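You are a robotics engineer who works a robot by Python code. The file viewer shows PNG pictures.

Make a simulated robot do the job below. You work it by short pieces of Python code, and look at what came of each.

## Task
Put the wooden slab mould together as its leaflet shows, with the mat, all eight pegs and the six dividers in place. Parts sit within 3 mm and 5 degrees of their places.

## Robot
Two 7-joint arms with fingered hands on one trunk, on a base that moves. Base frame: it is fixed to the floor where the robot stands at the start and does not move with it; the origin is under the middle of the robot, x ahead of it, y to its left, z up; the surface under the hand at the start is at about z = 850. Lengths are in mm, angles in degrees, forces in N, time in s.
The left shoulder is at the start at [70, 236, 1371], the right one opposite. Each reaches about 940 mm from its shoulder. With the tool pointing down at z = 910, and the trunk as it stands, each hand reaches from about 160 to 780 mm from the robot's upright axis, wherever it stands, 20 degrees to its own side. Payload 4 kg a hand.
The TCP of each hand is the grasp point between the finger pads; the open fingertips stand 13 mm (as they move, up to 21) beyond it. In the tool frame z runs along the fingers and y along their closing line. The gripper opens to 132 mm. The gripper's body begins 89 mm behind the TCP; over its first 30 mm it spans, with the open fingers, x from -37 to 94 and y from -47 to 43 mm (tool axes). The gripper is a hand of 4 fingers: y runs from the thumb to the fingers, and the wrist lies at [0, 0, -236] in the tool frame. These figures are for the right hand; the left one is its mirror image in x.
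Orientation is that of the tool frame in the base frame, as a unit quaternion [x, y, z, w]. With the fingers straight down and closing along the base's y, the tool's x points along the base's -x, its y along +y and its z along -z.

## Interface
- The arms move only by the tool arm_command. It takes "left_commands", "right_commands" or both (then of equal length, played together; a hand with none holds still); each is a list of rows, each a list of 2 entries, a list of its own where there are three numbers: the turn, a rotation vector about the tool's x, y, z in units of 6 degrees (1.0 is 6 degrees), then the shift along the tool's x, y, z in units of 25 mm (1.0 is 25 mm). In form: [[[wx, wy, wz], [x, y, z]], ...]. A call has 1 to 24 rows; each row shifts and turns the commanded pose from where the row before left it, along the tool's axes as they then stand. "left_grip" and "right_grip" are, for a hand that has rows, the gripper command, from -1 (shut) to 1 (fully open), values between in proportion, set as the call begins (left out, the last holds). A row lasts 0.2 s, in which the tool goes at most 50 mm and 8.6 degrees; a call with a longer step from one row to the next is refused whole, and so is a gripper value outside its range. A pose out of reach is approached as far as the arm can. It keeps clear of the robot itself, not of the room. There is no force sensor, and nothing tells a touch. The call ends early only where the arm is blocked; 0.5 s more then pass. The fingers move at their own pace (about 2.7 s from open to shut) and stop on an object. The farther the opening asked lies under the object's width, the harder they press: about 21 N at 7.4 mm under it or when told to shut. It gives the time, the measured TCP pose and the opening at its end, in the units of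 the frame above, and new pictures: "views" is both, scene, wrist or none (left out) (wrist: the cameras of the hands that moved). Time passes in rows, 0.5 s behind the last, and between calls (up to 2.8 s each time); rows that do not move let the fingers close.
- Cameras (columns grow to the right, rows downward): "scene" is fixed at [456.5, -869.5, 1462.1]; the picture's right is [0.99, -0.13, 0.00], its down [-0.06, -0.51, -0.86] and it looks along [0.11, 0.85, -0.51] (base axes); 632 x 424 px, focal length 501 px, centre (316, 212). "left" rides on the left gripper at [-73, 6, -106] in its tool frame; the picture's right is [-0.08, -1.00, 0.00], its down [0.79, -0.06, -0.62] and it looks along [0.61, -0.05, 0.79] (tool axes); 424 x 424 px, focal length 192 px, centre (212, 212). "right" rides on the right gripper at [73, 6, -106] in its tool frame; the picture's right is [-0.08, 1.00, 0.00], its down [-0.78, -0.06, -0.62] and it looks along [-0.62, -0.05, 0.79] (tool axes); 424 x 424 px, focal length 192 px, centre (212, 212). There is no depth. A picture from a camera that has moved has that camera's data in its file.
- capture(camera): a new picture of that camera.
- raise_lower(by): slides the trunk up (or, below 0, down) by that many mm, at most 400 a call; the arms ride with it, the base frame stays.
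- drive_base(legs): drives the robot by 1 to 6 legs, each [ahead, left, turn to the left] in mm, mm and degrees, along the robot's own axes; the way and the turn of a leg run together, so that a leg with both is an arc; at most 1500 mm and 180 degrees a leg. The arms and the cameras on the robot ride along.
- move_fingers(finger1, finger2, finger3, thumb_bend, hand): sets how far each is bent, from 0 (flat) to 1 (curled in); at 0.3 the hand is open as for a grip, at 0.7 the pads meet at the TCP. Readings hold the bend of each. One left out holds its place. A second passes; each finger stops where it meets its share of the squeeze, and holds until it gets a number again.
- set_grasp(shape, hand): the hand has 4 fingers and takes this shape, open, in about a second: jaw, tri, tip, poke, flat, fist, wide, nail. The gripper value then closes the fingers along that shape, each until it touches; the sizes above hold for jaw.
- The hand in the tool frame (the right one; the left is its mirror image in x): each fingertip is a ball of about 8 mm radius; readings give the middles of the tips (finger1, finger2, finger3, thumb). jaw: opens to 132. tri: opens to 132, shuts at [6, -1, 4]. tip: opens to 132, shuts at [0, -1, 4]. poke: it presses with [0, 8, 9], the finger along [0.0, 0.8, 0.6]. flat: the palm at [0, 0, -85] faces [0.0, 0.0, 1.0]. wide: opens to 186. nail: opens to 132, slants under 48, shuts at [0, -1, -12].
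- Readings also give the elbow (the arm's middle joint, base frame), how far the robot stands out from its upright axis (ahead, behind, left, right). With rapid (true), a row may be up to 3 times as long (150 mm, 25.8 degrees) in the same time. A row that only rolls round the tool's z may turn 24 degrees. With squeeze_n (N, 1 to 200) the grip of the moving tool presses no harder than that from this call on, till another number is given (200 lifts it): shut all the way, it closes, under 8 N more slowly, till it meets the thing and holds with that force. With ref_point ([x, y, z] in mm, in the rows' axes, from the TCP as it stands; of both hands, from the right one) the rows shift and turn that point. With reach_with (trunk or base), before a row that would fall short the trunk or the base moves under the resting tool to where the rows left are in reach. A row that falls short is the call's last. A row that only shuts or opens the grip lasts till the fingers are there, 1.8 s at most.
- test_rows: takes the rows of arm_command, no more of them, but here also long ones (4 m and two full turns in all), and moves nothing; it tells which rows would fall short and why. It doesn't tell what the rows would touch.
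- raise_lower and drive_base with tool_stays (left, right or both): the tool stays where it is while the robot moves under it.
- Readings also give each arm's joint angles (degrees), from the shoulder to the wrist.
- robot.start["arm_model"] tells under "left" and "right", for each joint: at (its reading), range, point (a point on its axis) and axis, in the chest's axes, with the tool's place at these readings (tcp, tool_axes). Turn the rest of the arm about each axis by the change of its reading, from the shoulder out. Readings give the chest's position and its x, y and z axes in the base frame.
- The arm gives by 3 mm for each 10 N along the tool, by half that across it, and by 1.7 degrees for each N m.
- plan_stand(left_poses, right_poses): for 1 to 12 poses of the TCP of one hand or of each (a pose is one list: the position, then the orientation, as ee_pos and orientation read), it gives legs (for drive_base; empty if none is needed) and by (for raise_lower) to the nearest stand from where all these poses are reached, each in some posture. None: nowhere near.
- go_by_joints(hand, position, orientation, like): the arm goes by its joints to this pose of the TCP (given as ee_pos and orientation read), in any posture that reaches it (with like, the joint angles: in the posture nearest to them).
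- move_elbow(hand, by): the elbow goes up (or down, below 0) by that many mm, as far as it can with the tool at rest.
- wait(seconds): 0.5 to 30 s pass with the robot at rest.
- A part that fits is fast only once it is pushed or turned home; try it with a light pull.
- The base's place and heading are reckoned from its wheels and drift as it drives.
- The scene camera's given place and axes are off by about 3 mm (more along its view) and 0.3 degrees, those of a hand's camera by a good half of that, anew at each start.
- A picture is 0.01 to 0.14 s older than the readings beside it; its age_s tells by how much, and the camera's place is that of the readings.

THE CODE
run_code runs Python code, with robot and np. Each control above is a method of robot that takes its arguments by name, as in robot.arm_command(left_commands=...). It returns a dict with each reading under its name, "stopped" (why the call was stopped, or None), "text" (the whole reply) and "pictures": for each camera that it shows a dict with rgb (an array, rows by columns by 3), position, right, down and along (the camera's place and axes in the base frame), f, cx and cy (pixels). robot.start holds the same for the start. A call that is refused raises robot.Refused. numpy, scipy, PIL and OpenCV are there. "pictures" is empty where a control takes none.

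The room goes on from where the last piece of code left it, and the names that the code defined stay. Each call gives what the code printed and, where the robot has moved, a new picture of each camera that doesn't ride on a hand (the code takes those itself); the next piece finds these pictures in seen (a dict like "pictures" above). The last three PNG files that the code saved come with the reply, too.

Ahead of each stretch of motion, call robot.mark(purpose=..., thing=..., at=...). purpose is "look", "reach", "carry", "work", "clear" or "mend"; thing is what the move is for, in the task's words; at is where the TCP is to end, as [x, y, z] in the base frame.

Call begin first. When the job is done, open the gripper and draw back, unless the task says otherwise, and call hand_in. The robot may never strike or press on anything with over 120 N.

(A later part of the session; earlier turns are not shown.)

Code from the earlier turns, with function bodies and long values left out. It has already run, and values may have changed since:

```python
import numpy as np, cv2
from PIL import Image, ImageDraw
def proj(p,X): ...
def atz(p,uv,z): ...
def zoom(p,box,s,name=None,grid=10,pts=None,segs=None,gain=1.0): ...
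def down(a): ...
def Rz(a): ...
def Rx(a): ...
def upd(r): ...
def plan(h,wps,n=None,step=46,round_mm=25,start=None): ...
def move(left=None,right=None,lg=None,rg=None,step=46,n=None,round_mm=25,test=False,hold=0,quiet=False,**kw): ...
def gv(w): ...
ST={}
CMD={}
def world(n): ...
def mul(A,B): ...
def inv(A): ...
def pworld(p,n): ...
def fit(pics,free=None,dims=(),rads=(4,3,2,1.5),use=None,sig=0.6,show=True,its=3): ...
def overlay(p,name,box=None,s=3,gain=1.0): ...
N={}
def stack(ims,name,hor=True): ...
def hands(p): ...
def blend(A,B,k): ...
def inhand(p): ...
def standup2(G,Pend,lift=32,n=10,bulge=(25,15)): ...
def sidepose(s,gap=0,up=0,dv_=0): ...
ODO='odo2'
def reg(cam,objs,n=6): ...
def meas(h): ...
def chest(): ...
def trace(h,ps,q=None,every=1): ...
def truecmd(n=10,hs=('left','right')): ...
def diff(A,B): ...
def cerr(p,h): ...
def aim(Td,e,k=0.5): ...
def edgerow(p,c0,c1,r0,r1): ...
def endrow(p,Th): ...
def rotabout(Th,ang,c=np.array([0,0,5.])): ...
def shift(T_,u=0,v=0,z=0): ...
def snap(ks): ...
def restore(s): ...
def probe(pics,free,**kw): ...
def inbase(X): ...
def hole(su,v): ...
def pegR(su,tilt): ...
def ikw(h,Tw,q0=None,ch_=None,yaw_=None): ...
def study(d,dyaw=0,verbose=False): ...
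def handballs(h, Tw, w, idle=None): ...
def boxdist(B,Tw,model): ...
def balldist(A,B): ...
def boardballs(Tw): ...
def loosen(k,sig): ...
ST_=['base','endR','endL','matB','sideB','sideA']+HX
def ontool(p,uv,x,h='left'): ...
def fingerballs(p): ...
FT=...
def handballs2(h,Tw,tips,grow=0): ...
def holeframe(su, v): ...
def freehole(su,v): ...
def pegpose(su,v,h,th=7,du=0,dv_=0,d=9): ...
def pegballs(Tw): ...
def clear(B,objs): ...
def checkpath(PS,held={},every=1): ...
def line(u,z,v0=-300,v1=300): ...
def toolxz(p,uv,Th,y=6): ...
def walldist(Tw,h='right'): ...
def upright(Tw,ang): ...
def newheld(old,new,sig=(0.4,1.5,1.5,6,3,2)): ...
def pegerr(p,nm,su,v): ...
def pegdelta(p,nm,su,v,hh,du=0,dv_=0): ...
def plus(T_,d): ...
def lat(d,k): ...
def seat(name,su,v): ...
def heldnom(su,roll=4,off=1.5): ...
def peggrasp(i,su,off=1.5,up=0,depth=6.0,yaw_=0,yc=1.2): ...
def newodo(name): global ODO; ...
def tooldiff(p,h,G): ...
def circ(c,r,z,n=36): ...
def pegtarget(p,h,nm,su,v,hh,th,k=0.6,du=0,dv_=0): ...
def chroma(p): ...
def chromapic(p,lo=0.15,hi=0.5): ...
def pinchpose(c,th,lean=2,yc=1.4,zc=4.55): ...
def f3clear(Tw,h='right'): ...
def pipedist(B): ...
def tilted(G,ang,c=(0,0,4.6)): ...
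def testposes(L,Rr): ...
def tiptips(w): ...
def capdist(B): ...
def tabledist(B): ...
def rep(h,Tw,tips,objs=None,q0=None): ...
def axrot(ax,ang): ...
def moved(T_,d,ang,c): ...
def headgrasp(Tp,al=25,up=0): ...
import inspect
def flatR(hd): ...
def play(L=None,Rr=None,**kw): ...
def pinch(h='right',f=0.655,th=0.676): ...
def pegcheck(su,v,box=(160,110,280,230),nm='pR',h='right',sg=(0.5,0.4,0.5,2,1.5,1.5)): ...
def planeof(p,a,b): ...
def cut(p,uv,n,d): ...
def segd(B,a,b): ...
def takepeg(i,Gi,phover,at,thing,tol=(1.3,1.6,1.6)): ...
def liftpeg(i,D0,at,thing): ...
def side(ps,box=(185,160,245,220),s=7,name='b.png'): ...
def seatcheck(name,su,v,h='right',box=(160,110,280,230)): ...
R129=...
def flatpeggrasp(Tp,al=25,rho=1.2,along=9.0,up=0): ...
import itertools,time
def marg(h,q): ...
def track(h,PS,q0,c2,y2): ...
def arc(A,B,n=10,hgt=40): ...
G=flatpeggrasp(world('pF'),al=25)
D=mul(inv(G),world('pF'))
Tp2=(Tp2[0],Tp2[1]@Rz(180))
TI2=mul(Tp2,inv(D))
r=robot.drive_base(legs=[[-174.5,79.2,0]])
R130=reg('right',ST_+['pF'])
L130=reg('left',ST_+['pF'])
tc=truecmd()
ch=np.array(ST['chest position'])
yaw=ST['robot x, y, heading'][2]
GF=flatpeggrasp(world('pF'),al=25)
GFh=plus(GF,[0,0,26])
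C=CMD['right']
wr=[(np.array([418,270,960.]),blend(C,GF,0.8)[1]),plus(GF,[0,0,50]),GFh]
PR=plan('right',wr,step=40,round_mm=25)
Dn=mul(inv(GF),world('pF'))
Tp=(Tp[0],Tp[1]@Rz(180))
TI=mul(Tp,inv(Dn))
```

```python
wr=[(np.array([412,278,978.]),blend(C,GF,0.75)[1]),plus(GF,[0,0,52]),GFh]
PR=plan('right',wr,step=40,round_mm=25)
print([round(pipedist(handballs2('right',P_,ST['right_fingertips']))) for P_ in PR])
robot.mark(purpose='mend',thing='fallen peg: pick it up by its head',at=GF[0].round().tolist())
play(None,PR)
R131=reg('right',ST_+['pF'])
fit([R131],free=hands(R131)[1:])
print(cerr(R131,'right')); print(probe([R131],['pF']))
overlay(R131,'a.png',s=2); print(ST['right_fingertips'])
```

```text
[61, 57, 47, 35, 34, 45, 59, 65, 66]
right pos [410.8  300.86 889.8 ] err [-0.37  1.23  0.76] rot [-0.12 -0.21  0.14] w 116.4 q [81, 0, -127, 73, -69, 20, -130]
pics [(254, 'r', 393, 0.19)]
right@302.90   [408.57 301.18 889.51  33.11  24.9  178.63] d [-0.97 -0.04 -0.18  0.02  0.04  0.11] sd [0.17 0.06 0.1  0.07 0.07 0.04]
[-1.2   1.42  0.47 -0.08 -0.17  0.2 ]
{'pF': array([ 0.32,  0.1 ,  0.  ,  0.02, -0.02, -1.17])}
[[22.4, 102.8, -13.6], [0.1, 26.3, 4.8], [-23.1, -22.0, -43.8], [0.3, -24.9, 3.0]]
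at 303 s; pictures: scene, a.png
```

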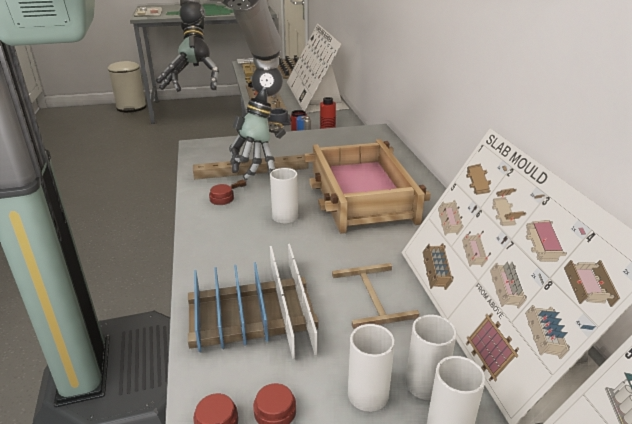

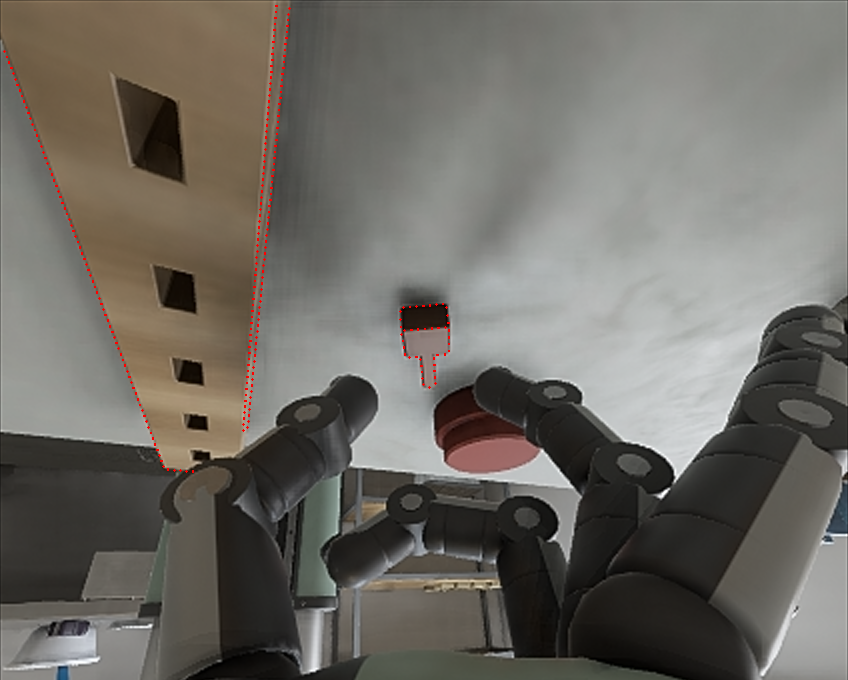

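```python
fit([R131],free=hands(R131)[1:]+['pF'],show=False)
GF=flatpeggrasp(world('pF'),al=25,rho=2.2,along=8.5)
print(GF[0],(GF[0]+GF[1]@[0,17,6.0])[2]-850.4,(GF[0]+GF[1]@[0,-15,3.9])[2]-850.4)
G=aim(plus(GF,[0,0,-0.4]),cerr(R131,'right'),0.7)
move(right=[plus(G,[0,0,12]),plus(G,[0,0,3]),G],n=3,round_mm=0)
R132=reg('right',ST_+['pF'])
fit([R132],free=hands(R132)[1:])
Tw=pworld(R132,'right'); print(diff(Tw,GF)); print(probe([R132],['pF'])); print(mul(inv(Tw),world('pF'))[0])
print('tip heights',(Tw[0]+Tw[1]@[0,17,6.0])[2]-850.4,(Tw[0]+Tw[1]@[0,-15,3.9])[2]-850.4)
overlay(R132,'a.png',box=(140,130,300,260),s=5); print(ST['right_fingertips'])
```

```text
[411.15 299.35 863.27] 8.030345996093615 8.818872047511945
right pos [411.19 299.16 865.1 ] err [-0.55  0.82  2.57] rot [0.01 0.13 0.02] w 115.3 q [78, -2, -129, 68, -68, 20, -131]
pics [(255, 'r', 356, 0.13)]
right@304.00   [409.8  299.58 865.92  31.89  25.07 178.11] d [-0.13  0.11  0.54  0.1  -0.    0.13] sd [0.15 0.04 0.09 0.06 0.07 0.04]
[ 0.03  0.09  2.65  0.2   0.21 -0.06]
{'pF': array([-0.14, -0.24,  0.  ,  0.01, -0.02,  0.19])}
[-5.31  1.18 13.48]
tip heights 10.594205072745012 11.541355239509585
[[22.4, 102.8, -13.6], [0.1, 26.3, 4.8], [-23.1, -22.0, -43.8], [-0.4, -24.3, 2.5]]
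at 304 s; pictures: scene, a.png
```

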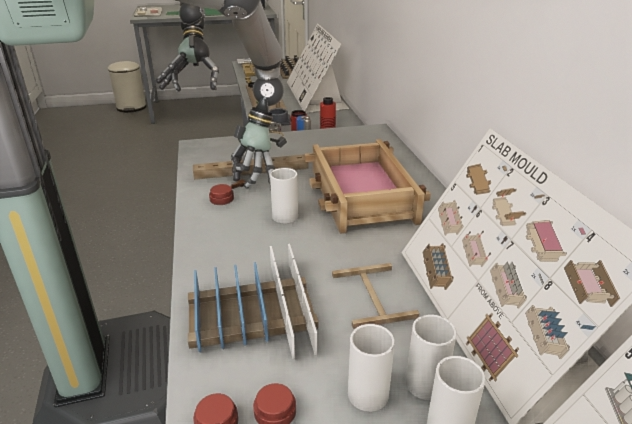

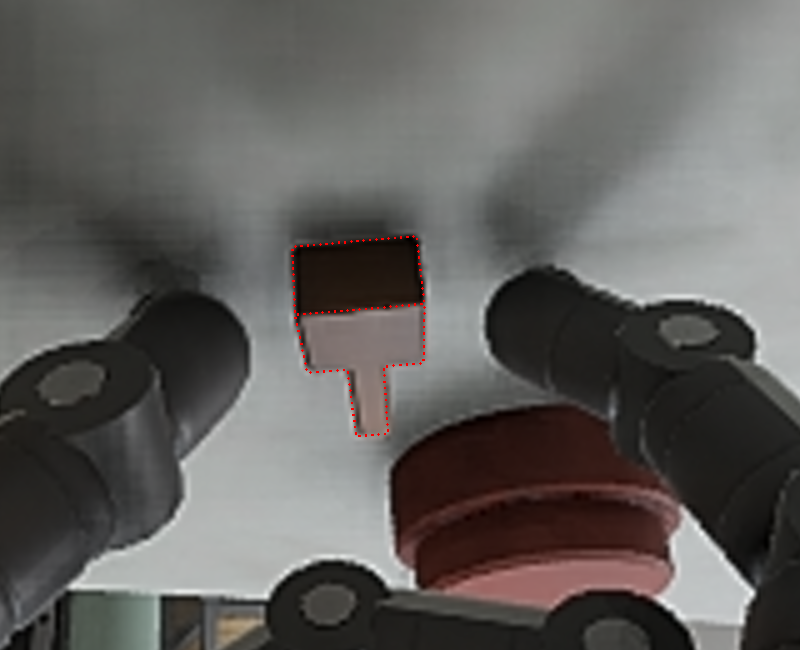

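```python
def tipcirc(p,h,tips,rs=(8,9)):
    Tw=pworld(p,h); pts=[]
    for tp_,r_ in zip(tips,rs):
        c=Tw[0]+Tw[1]@np.array(tp_); d=c-p['position']; d/=np.linalg.norm(d); a=np.cross(d,[0,0,1]); a/=np.linalg.norm(a); b=np.cross(d,a)
        pts+=[c+r_*(a*np.cos(k)+b*np.sin(k)) for k in np.linspace(0,2*np.pi,24,endpoint=False)]+[c]
    return np.array(pts)
def drawpts(p,pts,box,s,gain=1.6):
    from PIL import ImageDraw
    im=Image.fromarray(np.clip(np.array(p['rgb'],float)*gain,0,255).astype('uint8')).crop(box).resize(((box[2]-box[0])*s,(box[3]-box[1])*s),Image.BICUBIC); dr=ImageDraw.Draw(im)
    for P_ in pts:
        d=P_-p['position']; z=d@p['along']; u=p['cx']+p['f']*(d@p['right'])/z; v=p['cy']+p['f']*(d@p['down'])/z
        x,y=(u-box[0])*s,(v-box[1])*s; dr.ellipse([x-1.5,y-1.5,x+1.5,y+1.5],fill=(255,0,0))
    return im
box=(150,168,275,225)
ims=[drawpts(p,tipcirc(p,'right',[[0,26.3,5.3],[0,-24.7,3.4]]),box,9) for p in (R129,R131,R132)]
stack(ims,'a.png',hor=False)
overlay(R132,'b.png',s=2,gain=1.3)
```

```text
at 304 s; pictures: a.png, b.png
```

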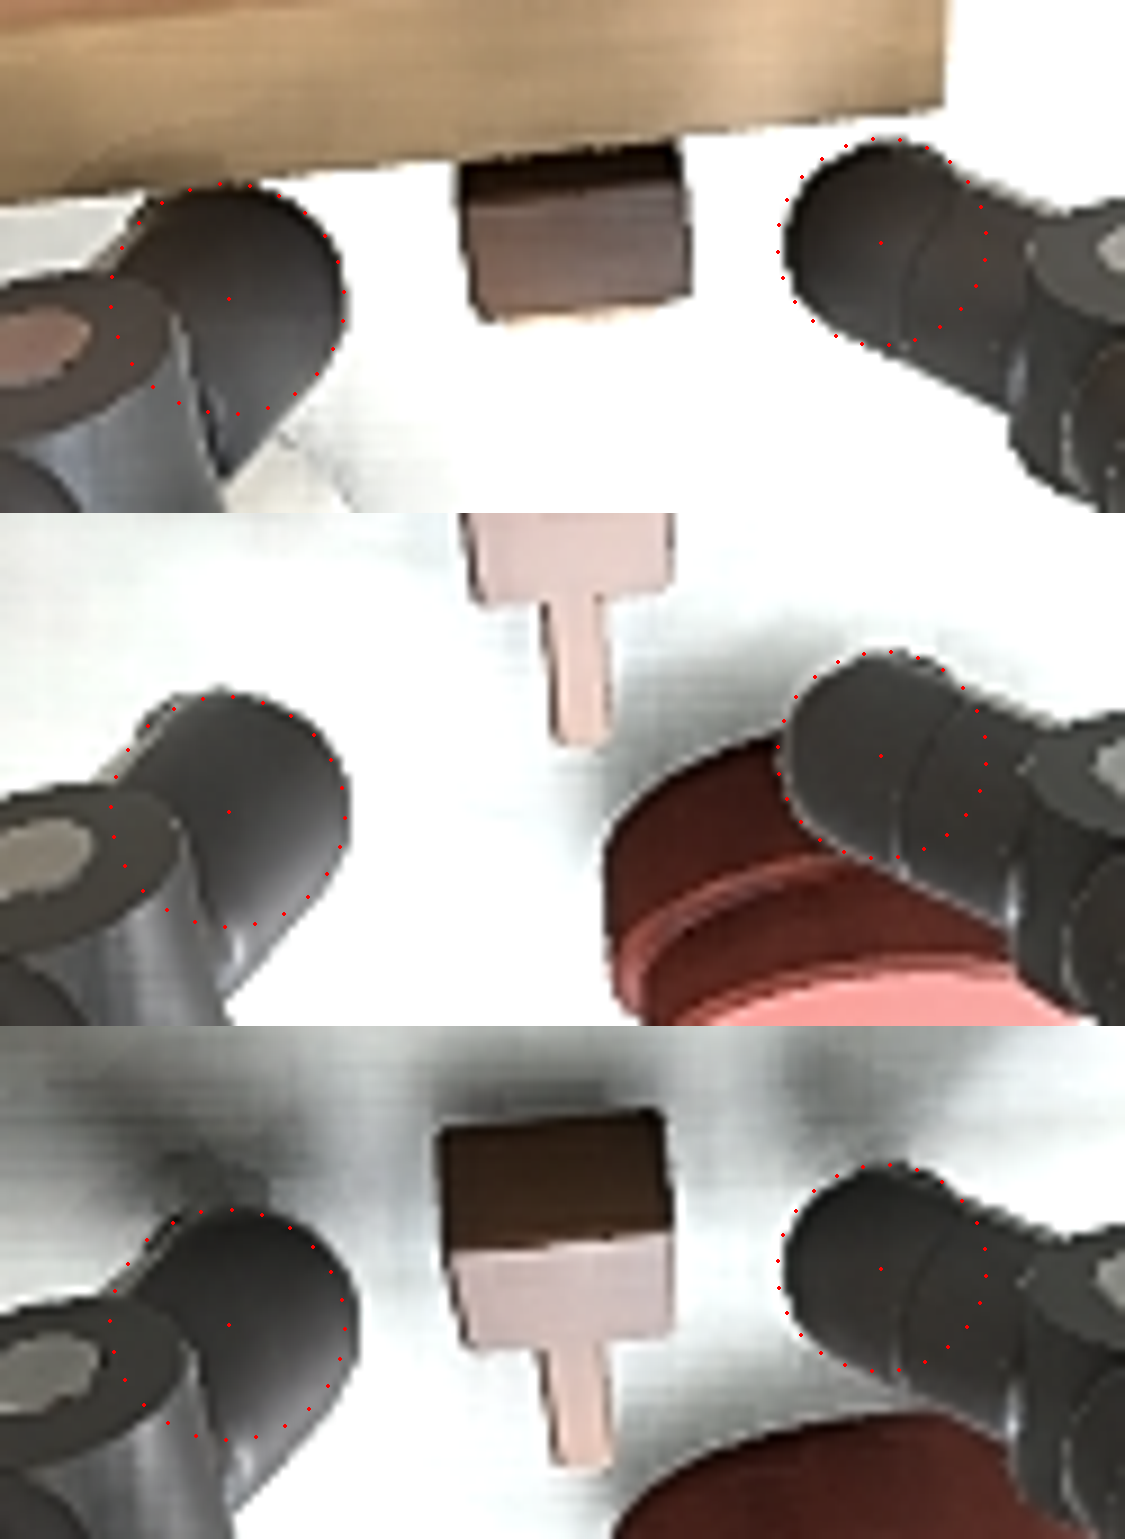

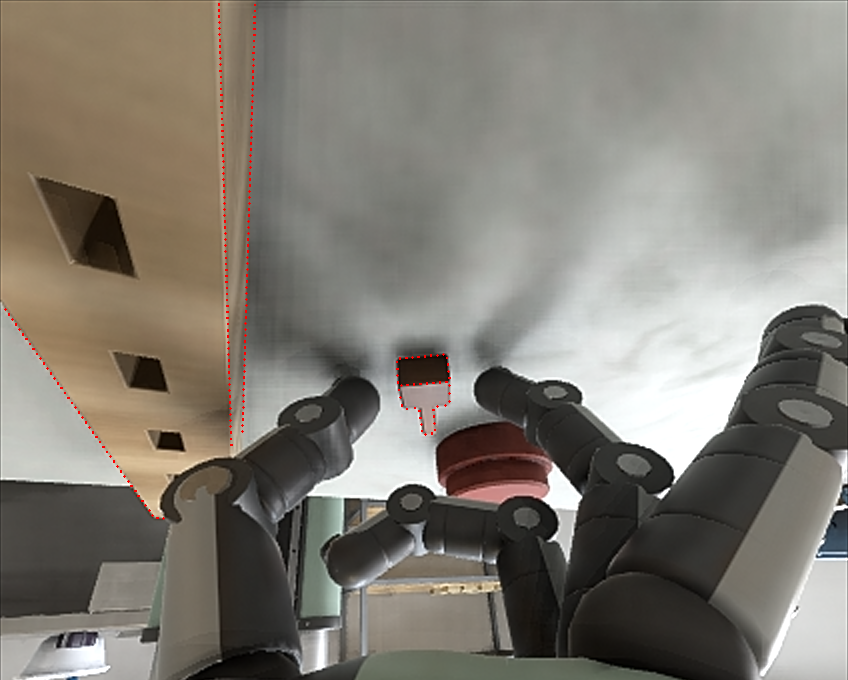

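```python
move(right=[plus(CMD['right'],[0,0,-2.5])])
R133=reg('right',ST_+['pF'])
fit([R133],free=hands(R133)[1:])
Tw=pworld(R133,'right'); print(diff(Tw,GF)); print(mul(inv(Tw),world('pF'))[0])
print('tip heights',(Tw[0]+Tw[1]@[0,17,6.0])[2]-850.4,(Tw[0]+Tw[1]@[0,-15,3.9])[2]-850.4)
print(ST['right_fingertips'],ST['right_bend'])
box=(150,160,275,225)
stack([drawpts(p,tipcirc(p,'right',[[0,26.3,5.3],[0,-24.7,3.4]]),box,9,gain=1.2) for p in (R132,R133)],'a.png',hor=False)
```

```text
right pos [412.   300.45 867.  ] err [0.26 2.11 6.97] rot [0.4  0.5  0.05] w 114.9 q [78, -2, -128, 68, -68, 21, -132]
pics [(256, 'r', 352, 0.13)]
right@304.70   [410.01 300.36 866.45  32.21  25.16 178.66] d [-0.44 -0.29 -0.5   0.05 -0.04  0.12] sd [0.15 0.04 0.09 0.06 0.07 0.04]
[0.25 0.87 3.17 0.58 0.54 0.03]
[-5.61  1.78 14.22]
tip heights 10.976291001091454 12.201065910908028
[[22.4, 102.8, -13.6], [0.1, 26.3, 4.8], [-23.1, -22.0, -43.8], [0.5, -22.7, 3.8]] [0.0, 0.59, 1.0, 0.62]
at 305 s; pictures: scene, a.png
```

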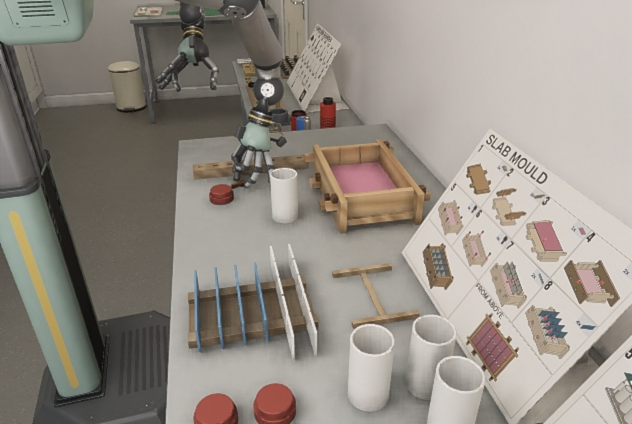

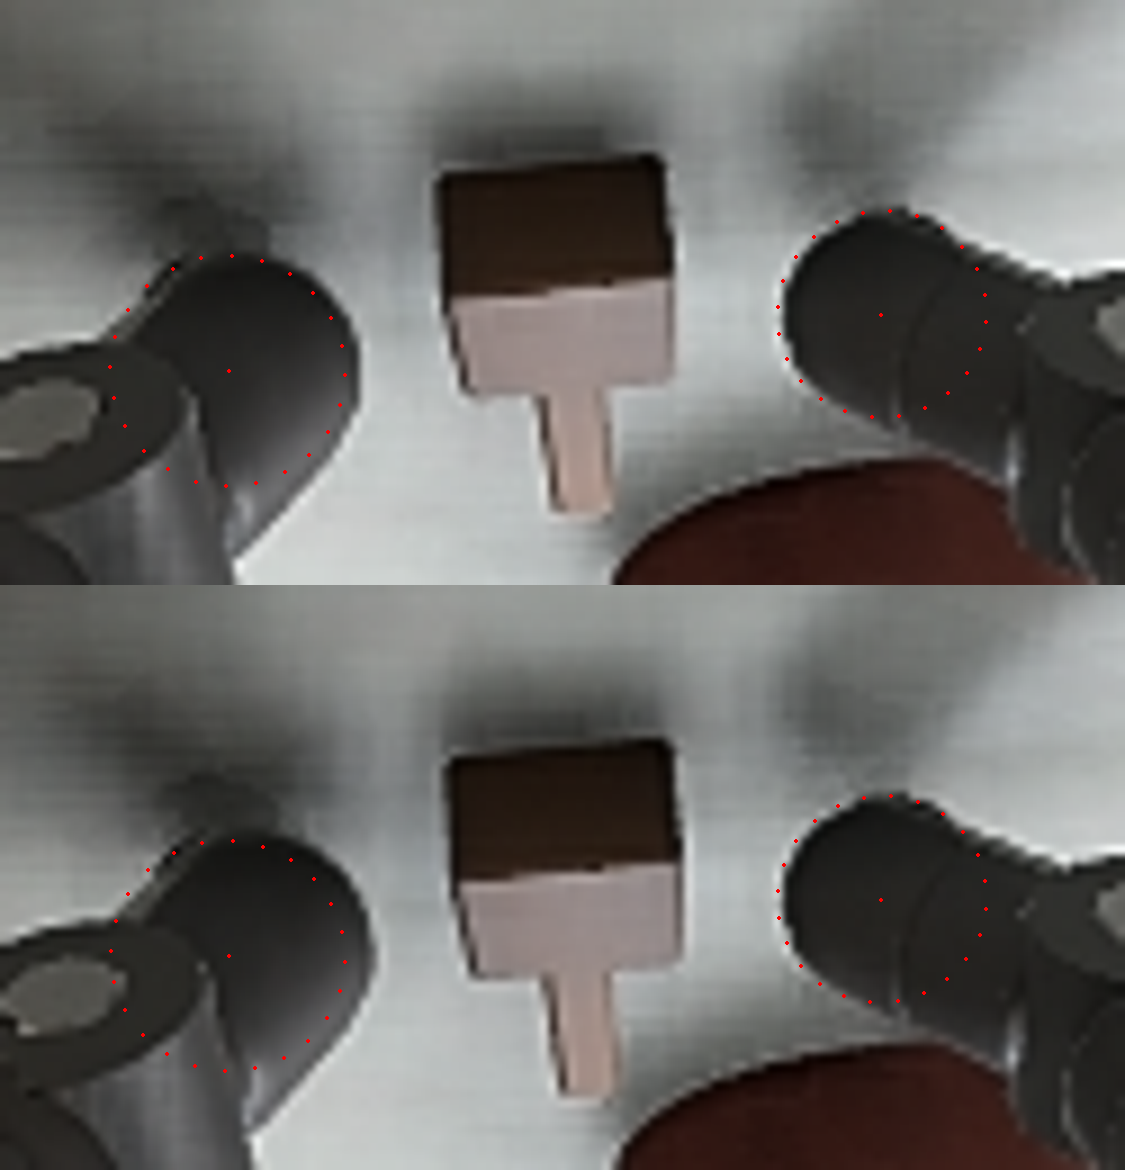

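```python
move(right=[plus(CMD['right'],[0,0,4.0])])
R134=reg('right',ST_+['pF']); fit([R134],free=hands(R134)[1:])
Tw=pworld(R134,'right'); print(diff(Tw,GF),ST['right_fingertips'])
im=zoom(R134,(60,165,200,300),7,'a.png',grid=10,gain=1.5)
Hh=world('holder'); print(N['holder']['model'].__dict__.keys())
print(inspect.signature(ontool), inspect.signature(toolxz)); print(FT)
```

```text
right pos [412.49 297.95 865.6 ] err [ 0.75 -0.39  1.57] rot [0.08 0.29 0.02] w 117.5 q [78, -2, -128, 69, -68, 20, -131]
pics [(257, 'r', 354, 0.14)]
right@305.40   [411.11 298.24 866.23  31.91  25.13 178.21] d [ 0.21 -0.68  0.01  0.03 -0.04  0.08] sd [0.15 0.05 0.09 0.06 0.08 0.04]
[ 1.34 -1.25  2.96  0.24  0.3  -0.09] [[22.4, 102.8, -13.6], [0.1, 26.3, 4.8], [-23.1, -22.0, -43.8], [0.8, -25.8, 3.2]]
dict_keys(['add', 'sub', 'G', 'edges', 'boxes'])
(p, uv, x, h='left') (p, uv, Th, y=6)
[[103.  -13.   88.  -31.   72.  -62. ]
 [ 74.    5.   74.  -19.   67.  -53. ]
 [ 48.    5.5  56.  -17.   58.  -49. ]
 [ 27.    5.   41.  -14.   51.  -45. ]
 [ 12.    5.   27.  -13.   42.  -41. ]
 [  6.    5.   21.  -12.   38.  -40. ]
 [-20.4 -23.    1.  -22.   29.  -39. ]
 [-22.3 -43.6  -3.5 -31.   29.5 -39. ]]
at 305 s; pictures: scene, a.png
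```

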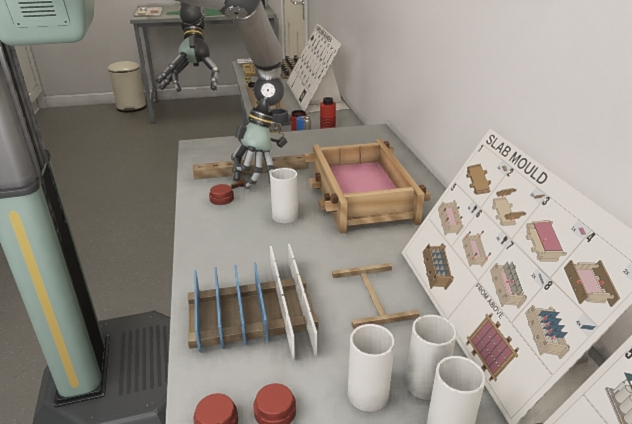

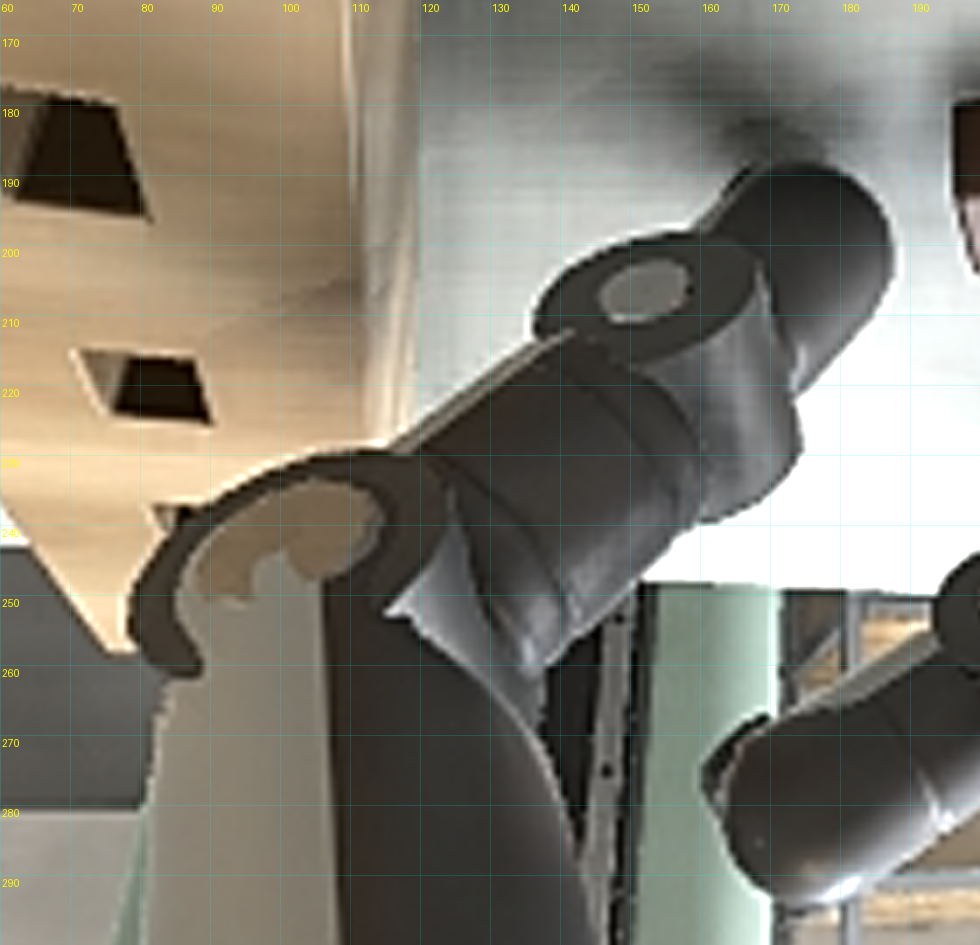

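```python
Tw=pworld(R134,'right')
def onx(p,Tw,uv,x):
    n=Tw[1][:,0]; return (cut(p,uv,n,n@Tw[0]+x)-Tw[0])@Tw[1]
for x in (9,11,13):
    a=onx(R134,Tw,(152,206.5),x); b=onx(R134,Tw,(100,243),x)
    ra=np.linalg.norm(onx(R134,Tw,(168.5,205),x)-a); rb=np.linalg.norm(onx(R134,Tw,(124,240),x)-b)
    print(x,a,b,ra,rb)
    for xx in (0,x):
        A_=Tw[0]+Tw[1]@[xx,a[1],a[2]]; B__=Tw[0]+Tw[1]@[xx,b[1],b[2]]
        Bs=np.array([np.r_[A_+(B__-A_)*k,0] for k in np.linspace(0,1,21)])
        print('   axis to holder',xx,clear(Bs,['holder']),A_,B__)
print(atz(R134,(111,205),878.6),atz(R134,(168,183),850.4),Tw[0]+Tw[1]@[0,-25.8,3.4])
```

```text
9 [  9.   -34.74 -13.86] [  9.   -53.88 -42.2 ] 10.078634814984516 11.810815844177094
   axis to holder 0 holder 17.6 [398.64 330.86 877.79] [398.14 354.08 902.89]
   axis to holder 9 holder 12.4 [405.57 335.14 873.97] [405.07 358.36 899.07]
11 [ 11.   -33.48 -16.69] [ 11.   -52.05 -44.17] 9.77343514513058 11.453162534724
   axis to holder 0 holder 19.8 [400.29 330.5  880.39] [399.81 353.03 904.73]
   axis to holder 11 holder 13.3 [408.77 335.74 875.72] [408.28 358.26 900.06]
13 [ 13.   -32.23 -19.53] [ 13.   -50.21 -46.15] 9.468235475276613 11.095509225270934
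   axis to holder 0 holder 21.9 [401.94 330.15 882.99] [401.47 351.97 906.57]
   axis to holder 13 holder 14.3 [411.96 336.33 877.47] [411.49 358.15 901.05]
[407.75 356.86 878.6 ] [400.68 324.72 850.4 ] [397.48 319.01 862.42]
at 305 s; pictures: none, as the robot has not moved
```

```python
pinch(f=0.615,th=0.64)
move(right=[plus(CMD['right'],[-0.8,0,-2.8])])
R135=reg('right',ST_+['pF']); fit([R135],free=hands(R135)[1:])
Tw=pworld(R135,'right'); print(diff(Tw,GF),ST['right_fingertips']); print(probe([R135],['pF']))
print('tip heights',(Tw[0]+Tw[1]@[0,21,5.6])[2]-850.4,(Tw[0]+Tw[1]@[0,-20,3.6])[2]-850.4)
box=(150,160,275,225)
stack([drawpts(p,tipcirc(p,'right',[[0,22,5.5],[0,-20,3.6]]),box,9,gain=1.2) for p in (R134,R135)],'a.png',hor=False)
```

```text
[0.0, 0.61, 1.0, 0.6] [[22.4, 102.8, -13.6], [0.5, 22.9, 5.3], [-23.1, -22.0, -43.8], [0.0, -23.7, 1.7]]
right pos [408.91 304.06 866.9 ] err [-2.03  5.73  5.67] rot [ 0.75  0.48 -0.01] w 109.6 q [78, -2, -128, 68, -68, 21, -132]
pics [(258, 'r', 377, 0.16)]
right@307.40   [408.49 305.12 867.89  32.34  24.97 179.06] d [ 0.52  0.43  0.53  0.11 -0.01  0.13] sd [0.19 0.04 0.09 0.06 0.07 0.04]
[-1.26  5.63  4.62  0.99  0.58 -0.01] [[22.4, 102.8, -13.6], [0.5, 22.9, 5.3], [-23.1, -22.0, -43.8], [0.7, -16.9, 4.9]]
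{'pF': array([-0.81,  0.36,  0.  ,  0.  , -0.01,  2.13])}
tip heights 12.726275498757445 13.931156731299893
at 307 s; pictures: scene, a.png
```

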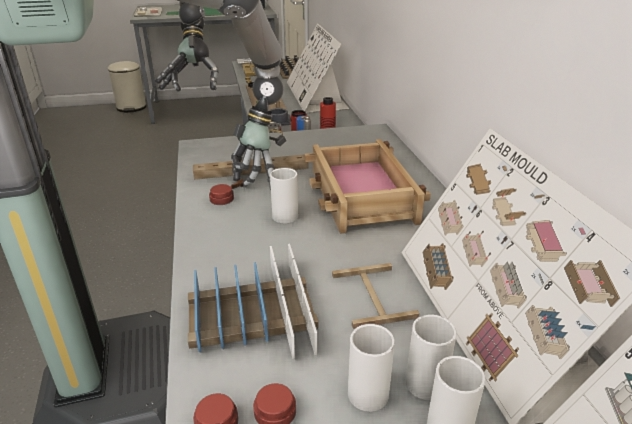

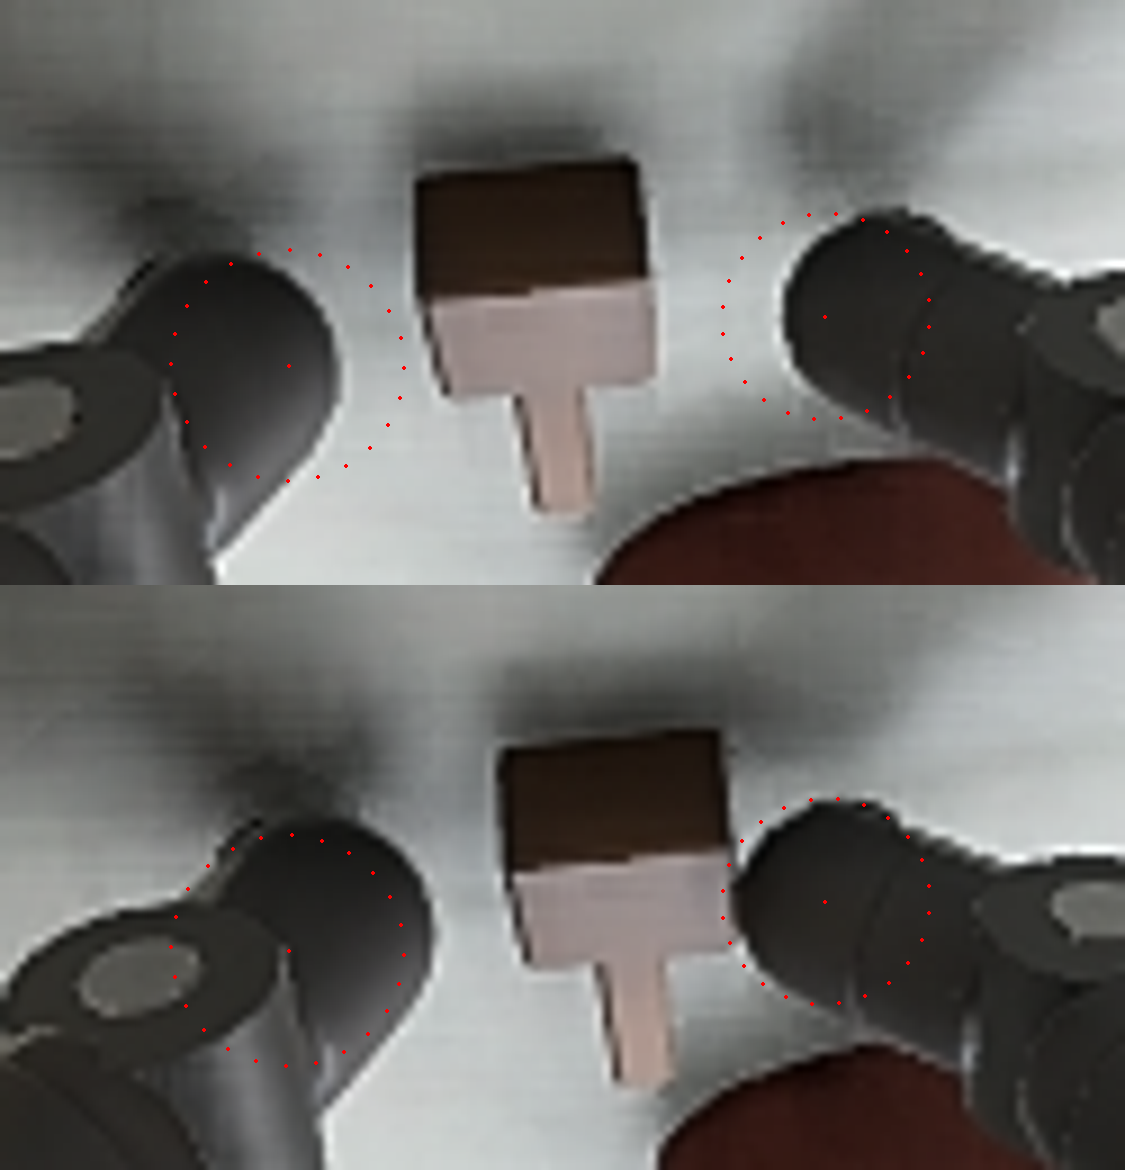

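```python
robot.mark(purpose='mend',thing='fallen peg: lift off the table to change to the nail grasp',at=[410,298,915])
GN0=flatpeggrasp(world('pF'),al=10,rho=0,along=8.0)
move(right=[plus(CMD['right'],[0,2,12]),plus(GN0,[0,0,52])],step=20,round_mm=4)
R136=reg('right',ST_+['pF']); fit([R136],free=hands(R136)[1:])
loosen('pF',[2,2,0.05,0.2,0.2,4]); fit([R136],free=['pF'],rads=(3,2,1.5,1.2))
overlay(R136,'a.png',s=2)
ch=np.array(ST['chest position'])
for al in (0,10,15):
    G=flatpeggrasp(world('pF'),al=al,rho=0); G=plus(G,[0,0,-8]); D=mul(inv(G),world('pF'))
    Tp2=pegpose(-1,128,-14,th=0); Tp2=(Tp2[0],Tp2[1]@Rz(180)); TI2=mul(Tp2,inv(D))
    for dx,dy,dz in ((0,0,0),(0,0,-60),(0,0,-120),(-60,0,0),(-60,0,-60),(-60,0,-120),(-100,30,-120)):
        c2=ch+[dx,dy,dz]; qg,e=ikw('right',G,ch_=c2); q,w,mm=track('right',arc(G,TI2,hgt=60),qg,c2,yaw)
        print(al,dx,dy,dz,qg,e,q,w,mm.astype(int))
```

```text
right pos [408.79 299.66 915.2 ] err [-1.07  1.32 -0.42] rot [-0.04  0.13  0.1 ] w 111.3 q [86, 12, -122, 97, -62, 1, -119]
pics [(259, 'r', 397, 0.19)]
right@309.70   [ 406.84  299.16  916.29   32.01   10.01 -179.99] d [-0.56 -0.43  0.11 -0.03 -0.04  0.12] sd [0.24 0.09 0.2  0.08 0.08 0.04]
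pics [(259, 'r', 415, 0.17)]
pF             [ 404.04  290.59  856.01 -141.74  -89.95  -10.44] d [ 0.94 -1.96  0.    0.   -0.01 -3.77] sd [0.13 0.11 0.05 0.2  0.2  0.39]
0 0 0 0 [79, 15, -126, 97, -52, -15, -117] 0.0 [63, -3, -144, 71, -47, -101, -77] 0 [86 20  3 30 25 14 60]
0 0 0 -60 [86, 17, -123, 106, -58, -12, -112] 0.0 [66, 5, -130, 82, -64, -110, -73] 11.3 [76 15  3 23  3  5 66]
0 0 0 -120 [92, 19, -119, 113, -63, -8, -107] 0.0 [71, 12, -124, 96, -60, -112, -84] 39.6 [63  9  3 16  3  3 71]
0 -60 0 0 [81, 14, -126, 88, -51, -7, -124] 0.0 [65, -6, -144, 64, -54, -93, -71] 24.2 [83 17  3 37 30 22 53]
0 -60 0 -60 [87, 17, -123, 96, -57, -6, -120] 0.0 [74, -1, -144, 77, -47, -95, -78] 0 [77 22  3 30 28 20 57]
0 -60 0 -120 [93, 19, -120, 102, -62, -3, -117] 0.0 [78, 5, -133, 86, -62, -100, -74] 0 [70 28 14 24 12 15 61]
0 -100 30 -120 [94, 23, -121, 98, -60, 0, -124] 0.0 [82, 1, -144, 82, -65, -91, -61] 0.4 [70 24  3 27 19 24 53]
10 0 0 0 [79, 10, -125, 88, -58, -1, -120] 0.0 [69, 0, -140, 81, -50, -94, -78] 0 [83 23  7 32 23 21 58]
10 0 0 -60 [85, 13, -122, 96, -62, 1, -116] 0.0 [68, 8, -123, 88, -75, -102, -69] 2.0 [75 14  3 25  3 13 63]
10 0 0 -120 [92, 16, -118, 103, -66, 5, -112] 0.0 [70, 16, -114, 101, -69, -104, -85] 30.3 [65 10  3 19  3 11 67]
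10 -60 0 0 [80, 8, -127, 76, -57, 7, -128] 0.0 [73, -1, -144, 75, -34, -84, -91] 14.3 [81 22  3 40 29 31 51]
10 -60 0 -60 [86, 11, -123, 85, -62, 8, -125] 0.0 [80, 3, -142, 86, -40, -86, -87] 0 [74 26  5 33 24 29 54]
10 -60 0 -120 [92, 14, -120, 91, -66, 10, -122] 0.0 [83, 7, -131, 93, -61, -88, -77] 0 [68 30 16 28 17 27 57]
10 -100 30 -120 [93, 16, -122, 86, -65, 13, -129] 0.0 [91, 7, -144, 93, -37, -82, -89] 1.4 [68 30  3 31 20 33 49]
15 0 0 0 [79, 8, -125, 82, -60, 6, -123] 0.0 [71, 1, -139, 84, -51, -89, -78] 0 [81 24  8 34 24 26 56]
15 0 0 -60 [85, 11, -122, 91, -64, 8, -119] 0.0 [69, 8, -122, 91, -81, -96, -65] 8.0 [74 15  3 27  3 19 61]
15 0 0 -120 [91, 13, -118, 98, -68, 11, -115] 0.0 [93, -6, -144, 100, -81, -71, -41] 35.7 [67 12  3 21  3 44 64]
15 -60 0 0 [79, 4, -128, 68, -60, 15, -131] 0.0 [75, 4, -144, 80, -14, -81, -110] 6.6 [79 27  3 41 27 34 49]
15 -60 0 -60 [86, 8, -124, 78, -64, 15, -128] 0.0 [83, 4, -140, 89, -42, -81, -88] 0 [73 27  7 35 22 34 52]
15 -60 0 -120 [92, 11, -121, 85, -69, 17, -125] 0.0 [86, 8, -131, 96, -60, -82, -79] 0 [67 31 16 30 17 33 54]
15 -100 30 -120 [93, 12, -124, 79, -68, 20, -132] 0.0 [93, 11, -142, 96, -31, -77, -98] 0 [66 34  5 34 18 38 47]
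at 310 s; pictures: scene, a.png
```

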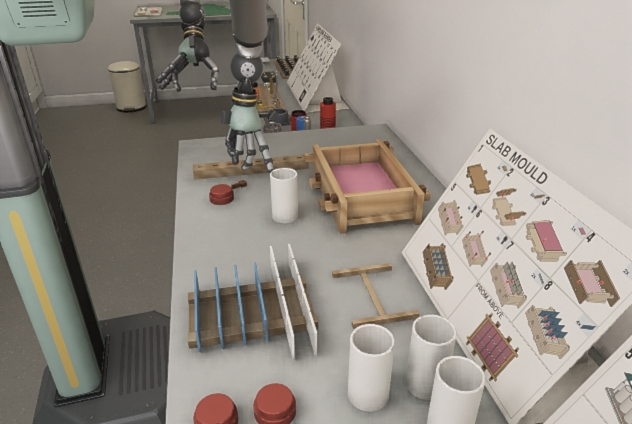

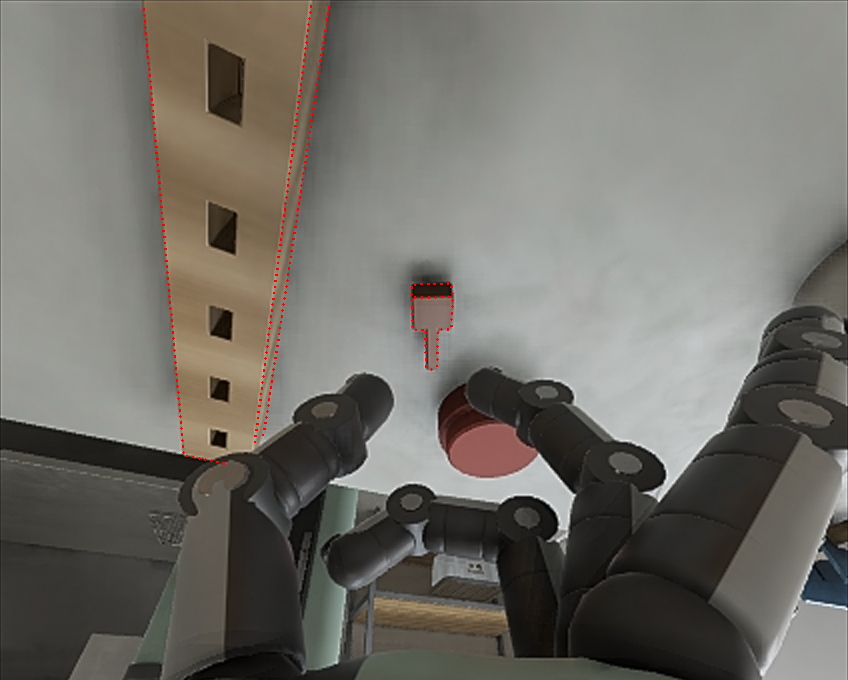

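```python
r=robot.set_grasp(shape='nail',hand='right'); upd(r); print(ST['right_fingertips'],ST['right_bend'],ST['right_gripper_width'])
GN0=flatpeggrasp(world('pF'),al=8,rho=0,along=8.0)
move(right=[plus(GN0,[0,0,42])],rg=gv(28),hold=10)
print(ST['right_fingertips'],ST['right_bend'],ST['right_gripper_width'])
R137=reg('right',ST_+['pF']); fit([R137],free=hands(R137)[1:])
overlay(R137,'a.png',s=2); zoom(R137,(140,160,300,260),6,'b.png',gain=1.4)
```

```text
[[22.5, 102.6, -11.4], [-0.1, 72.1, 6.7], [-22.6, 91.7, -3.7], [0.2, -70.7, 5.4]] [0.01, 0.31, 0.12, 0.32] 131.0
right pos [409.88 295.76 906.6 ] err [-1.15 -0.1   0.95] rot [-0.18  0.23  0.03] w 30.7 q [85, 14, -122, 98, -61, -2, -115]
[[22.5, 102.6, -11.4], [-0.7, 22.7, -11.2], [-23.1, 101.2, -12.0], [0.0, -24.4, -11.9]] [0.01, 0.67, 0.02, 0.5] 30.7
pics [(260, 'r', 409, 0.26)]
right@313.00   [406.84 295.18 906.79  28.1    8.32 179.89] d [-1.07 -0.65  0.03 -0.15 -0.01  0.06] sd [0.17 0.09 0.16 0.08 0.09 0.05]
at 313 s; pictures: scene, a.png, b.png
```

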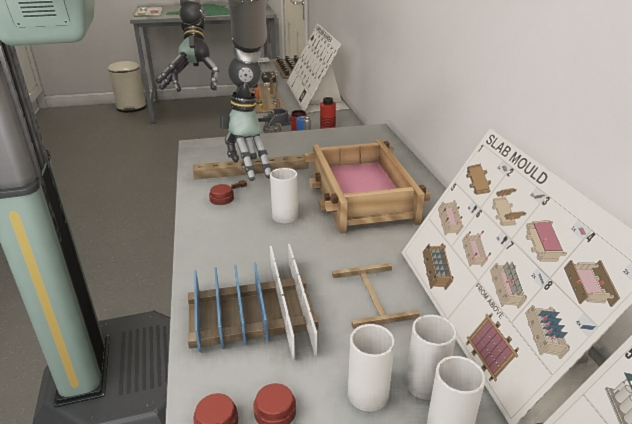

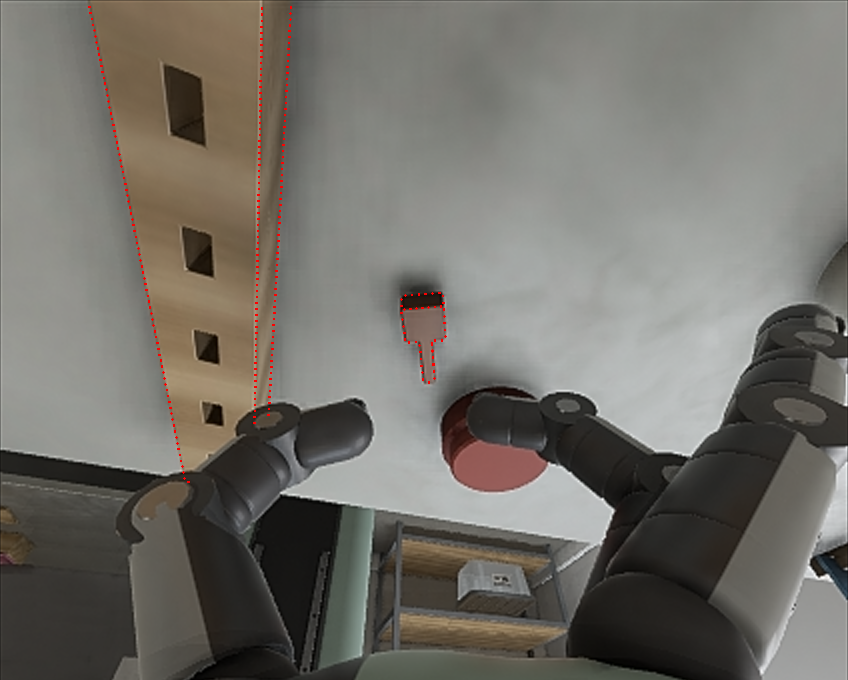

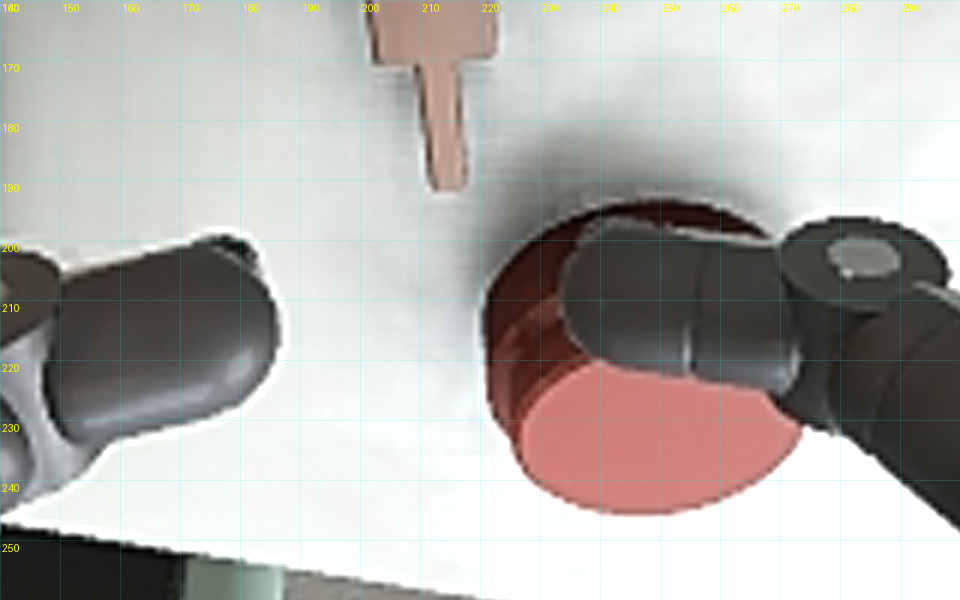

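```python
Tw=pworld(R137,'right')
print('thumb distal joint',onx(R137,Tw,(133.5,210),10),'mid',onx(R137,Tw,(82,251),11))
print('finger distal joint',onx(R137,Tw,(284,202.7),9),'mid',onx(R137,Tw,(340,236),10))
for x in (0,2,4):
    print(x,'thumb nail',onx(R137,Tw,(181.5,200),x),onx(R137,Tw,(183,204),x),'finger nail',onx(R137,Tw,(238,197.5),x))
box=(150,180,275,235)
stack([drawpts(R137,tipcirc(R137,'right',[[0,22.7,-11.2],[0,-24.4,-11.9]]),box,9,gain=1.5)],'a.png')
Tw=pworld(R132,'right'); print('open pinch: thumb nail',[onx(R132,Tw,(169,196.5),x) for x in (0,2,4)])
L137=reg('left',ST_); 
c=proj(L137,Tw[0][None]); print(c)
zoom(L137,(215,150,285,215),12,'b.png')
```

```text
thumb distal joint [ 10.   -44.65 -17.62] mid [ 11.   -58.52 -48.67]
finger distal joint [  9.    42.85 -18.55] mid [ 10.    58.75 -47.27]
0 thumb nail [ -0.   -20.53   4.5 ] [ -0.   -18.87  -0.53] finger nail [-0.   19.16  2.98]
2 thumb nail [  2.   -19.81   1.52] [  2.   -18.18  -3.38] finger nail [ 2.   18.83  0.03]
4 thumb nail [  4.   -19.08  -1.47] [  4.   -17.5   -6.23] finger nail [ 4.   18.5  -2.91]
open pinch: thumb nail [array([ -0.  , -30.5 ,  10.17]), array([  2.  , -29.51,   7.04]), array([  4.  , -28.52,   3.9 ])]
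[[255.58 184.29]]
at 313 s; pictures: a.png, b.png
```

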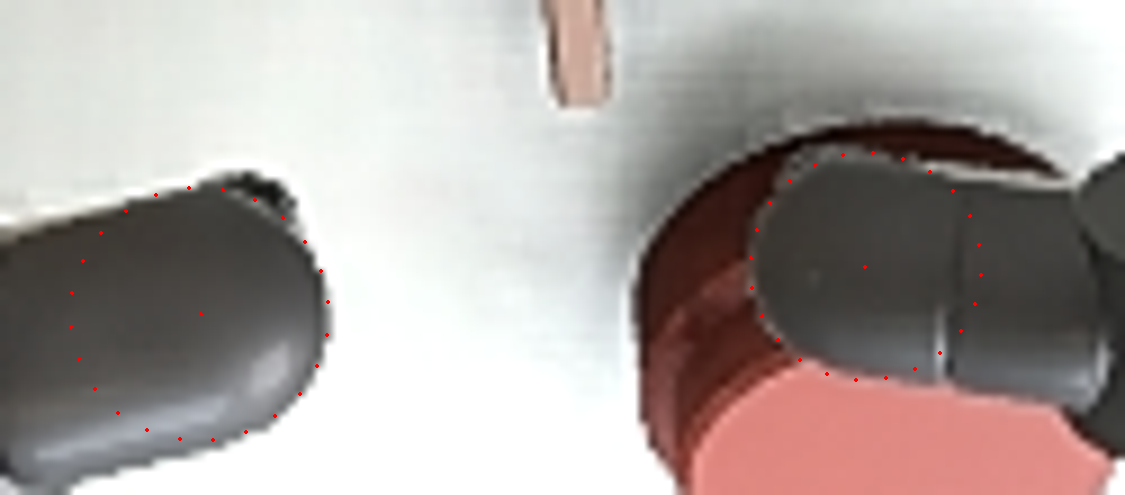

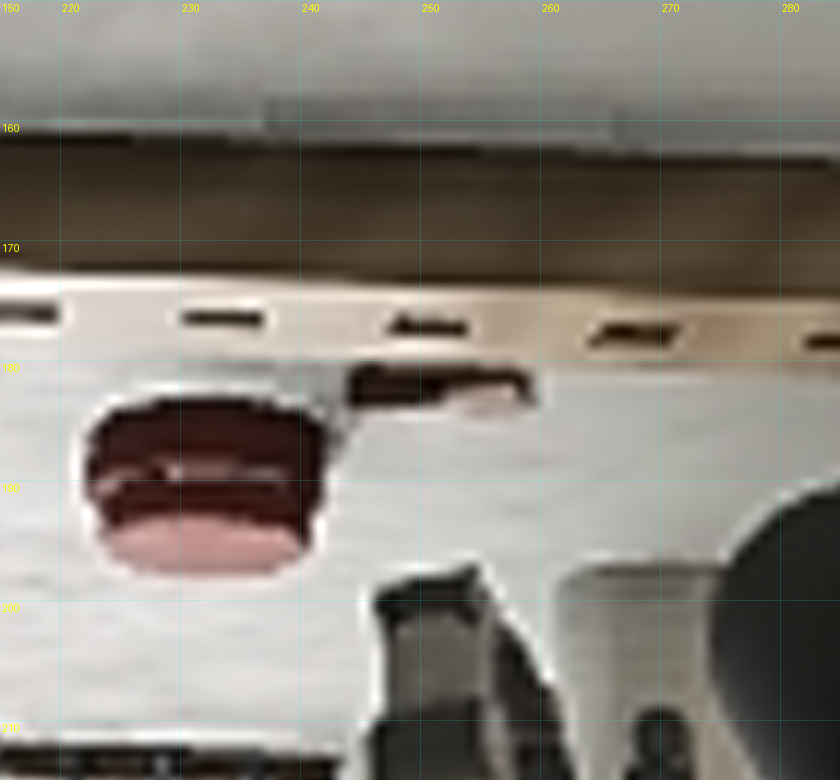

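```python
def nailgrasp(Tp,al=2.5,rho=0.3,along=8.0,hc=10.3,yc=-0.8):
    zp=Tp[1][:,2].copy(); zp[2]=0; zp/=np.linalg.norm(zp); side=np.cross([0,0,1],zp)
    Rb=axrot(side,al)@np.c_[zp,-side,[0,0,-1]]@Rx(-rho)
    c=Tp[0]+zp*along; P=c-Rb@[0,yc,-11.7]
    P[2]+=850.4+hc-(P+Rb@[0,-19,-11.9])[2]
    return P,Rb
fit([R137],free=hands(R137)[1:]+['pF'],show=False)
GN=nailgrasp(world('pF')); print(GN[0])
for nm,tp_ in (('f1',[22.5,102.6,-11.4]),('f2',[0,17,-11.2]),('f3',[-23,101.2,-12]),('th',[0,-19,-11.9]),('thmid',[10,-56,-48.7]),('thdist',[10,-41,-17.6])): print(nm,(GN[0]+GN[1]@tp_)-[0,0,850.4])
robot.mark(purpose='mend',thing='fallen peg: nail grasp on its head',at=GN[0].round().tolist())
G=aim(plus(GN,[0,0,15]),cerr(R137,'right'),0.6)
move(right=[G],rg=gv(22),step=16,hold=1)
R138=reg('right',ST_+['pF']); fit([R138],free=hands(R138)[1:])
print(diff(pworld(R138,'right'),plus(GN,[0,0,15])),ST['right_fingertips'],ST['right_gripper_width'],probe([R138],['pF']))
overlay(R138,'a.png',box=(140,140,300,260),s=5)
```

```text
[412.17 293.52 848.91]
f1 [482.55 215.48   9.46]
f2 [420.91 279.01   9.79]
f3 [442.28 194.4   12.03]
th [403.26 310.38  10.3 ]
thmid [395.09 348.47  46.43]
thdist [401.36 334.6   15.44]
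right pos [414.67 293.74 861.7 ] err [ 1.39 -0.2  -1.61] rot [-0.22  0.06  0.07] w 21.3 q [80, 14, -126, 97, -54, -12, -118]
pics [(262, 'r', 416, 0.15)]
right@314.50   [411.66 293.75 862.66  29.71   2.5  179.49] d [-0.89 -0.11  0.74 -0.16 -0.02  0.09] sd [0.13 0.05 0.12 0.07 0.08 0.05]
[ 0.86  0.08 -1.25 -0.19 -0.1   0.09] [[22.2, 101.0, -10.9], [0.4, 19.5, -11.4], [-23.1, 103.0, -11.3], [-0.3, -21.2, -11.8]] 21.3 {'pF': array([ 0.31, -0.06,  0.  , -0.02, -0.01, -0.62])}
at 314 s; pictures: scene, a.png
```

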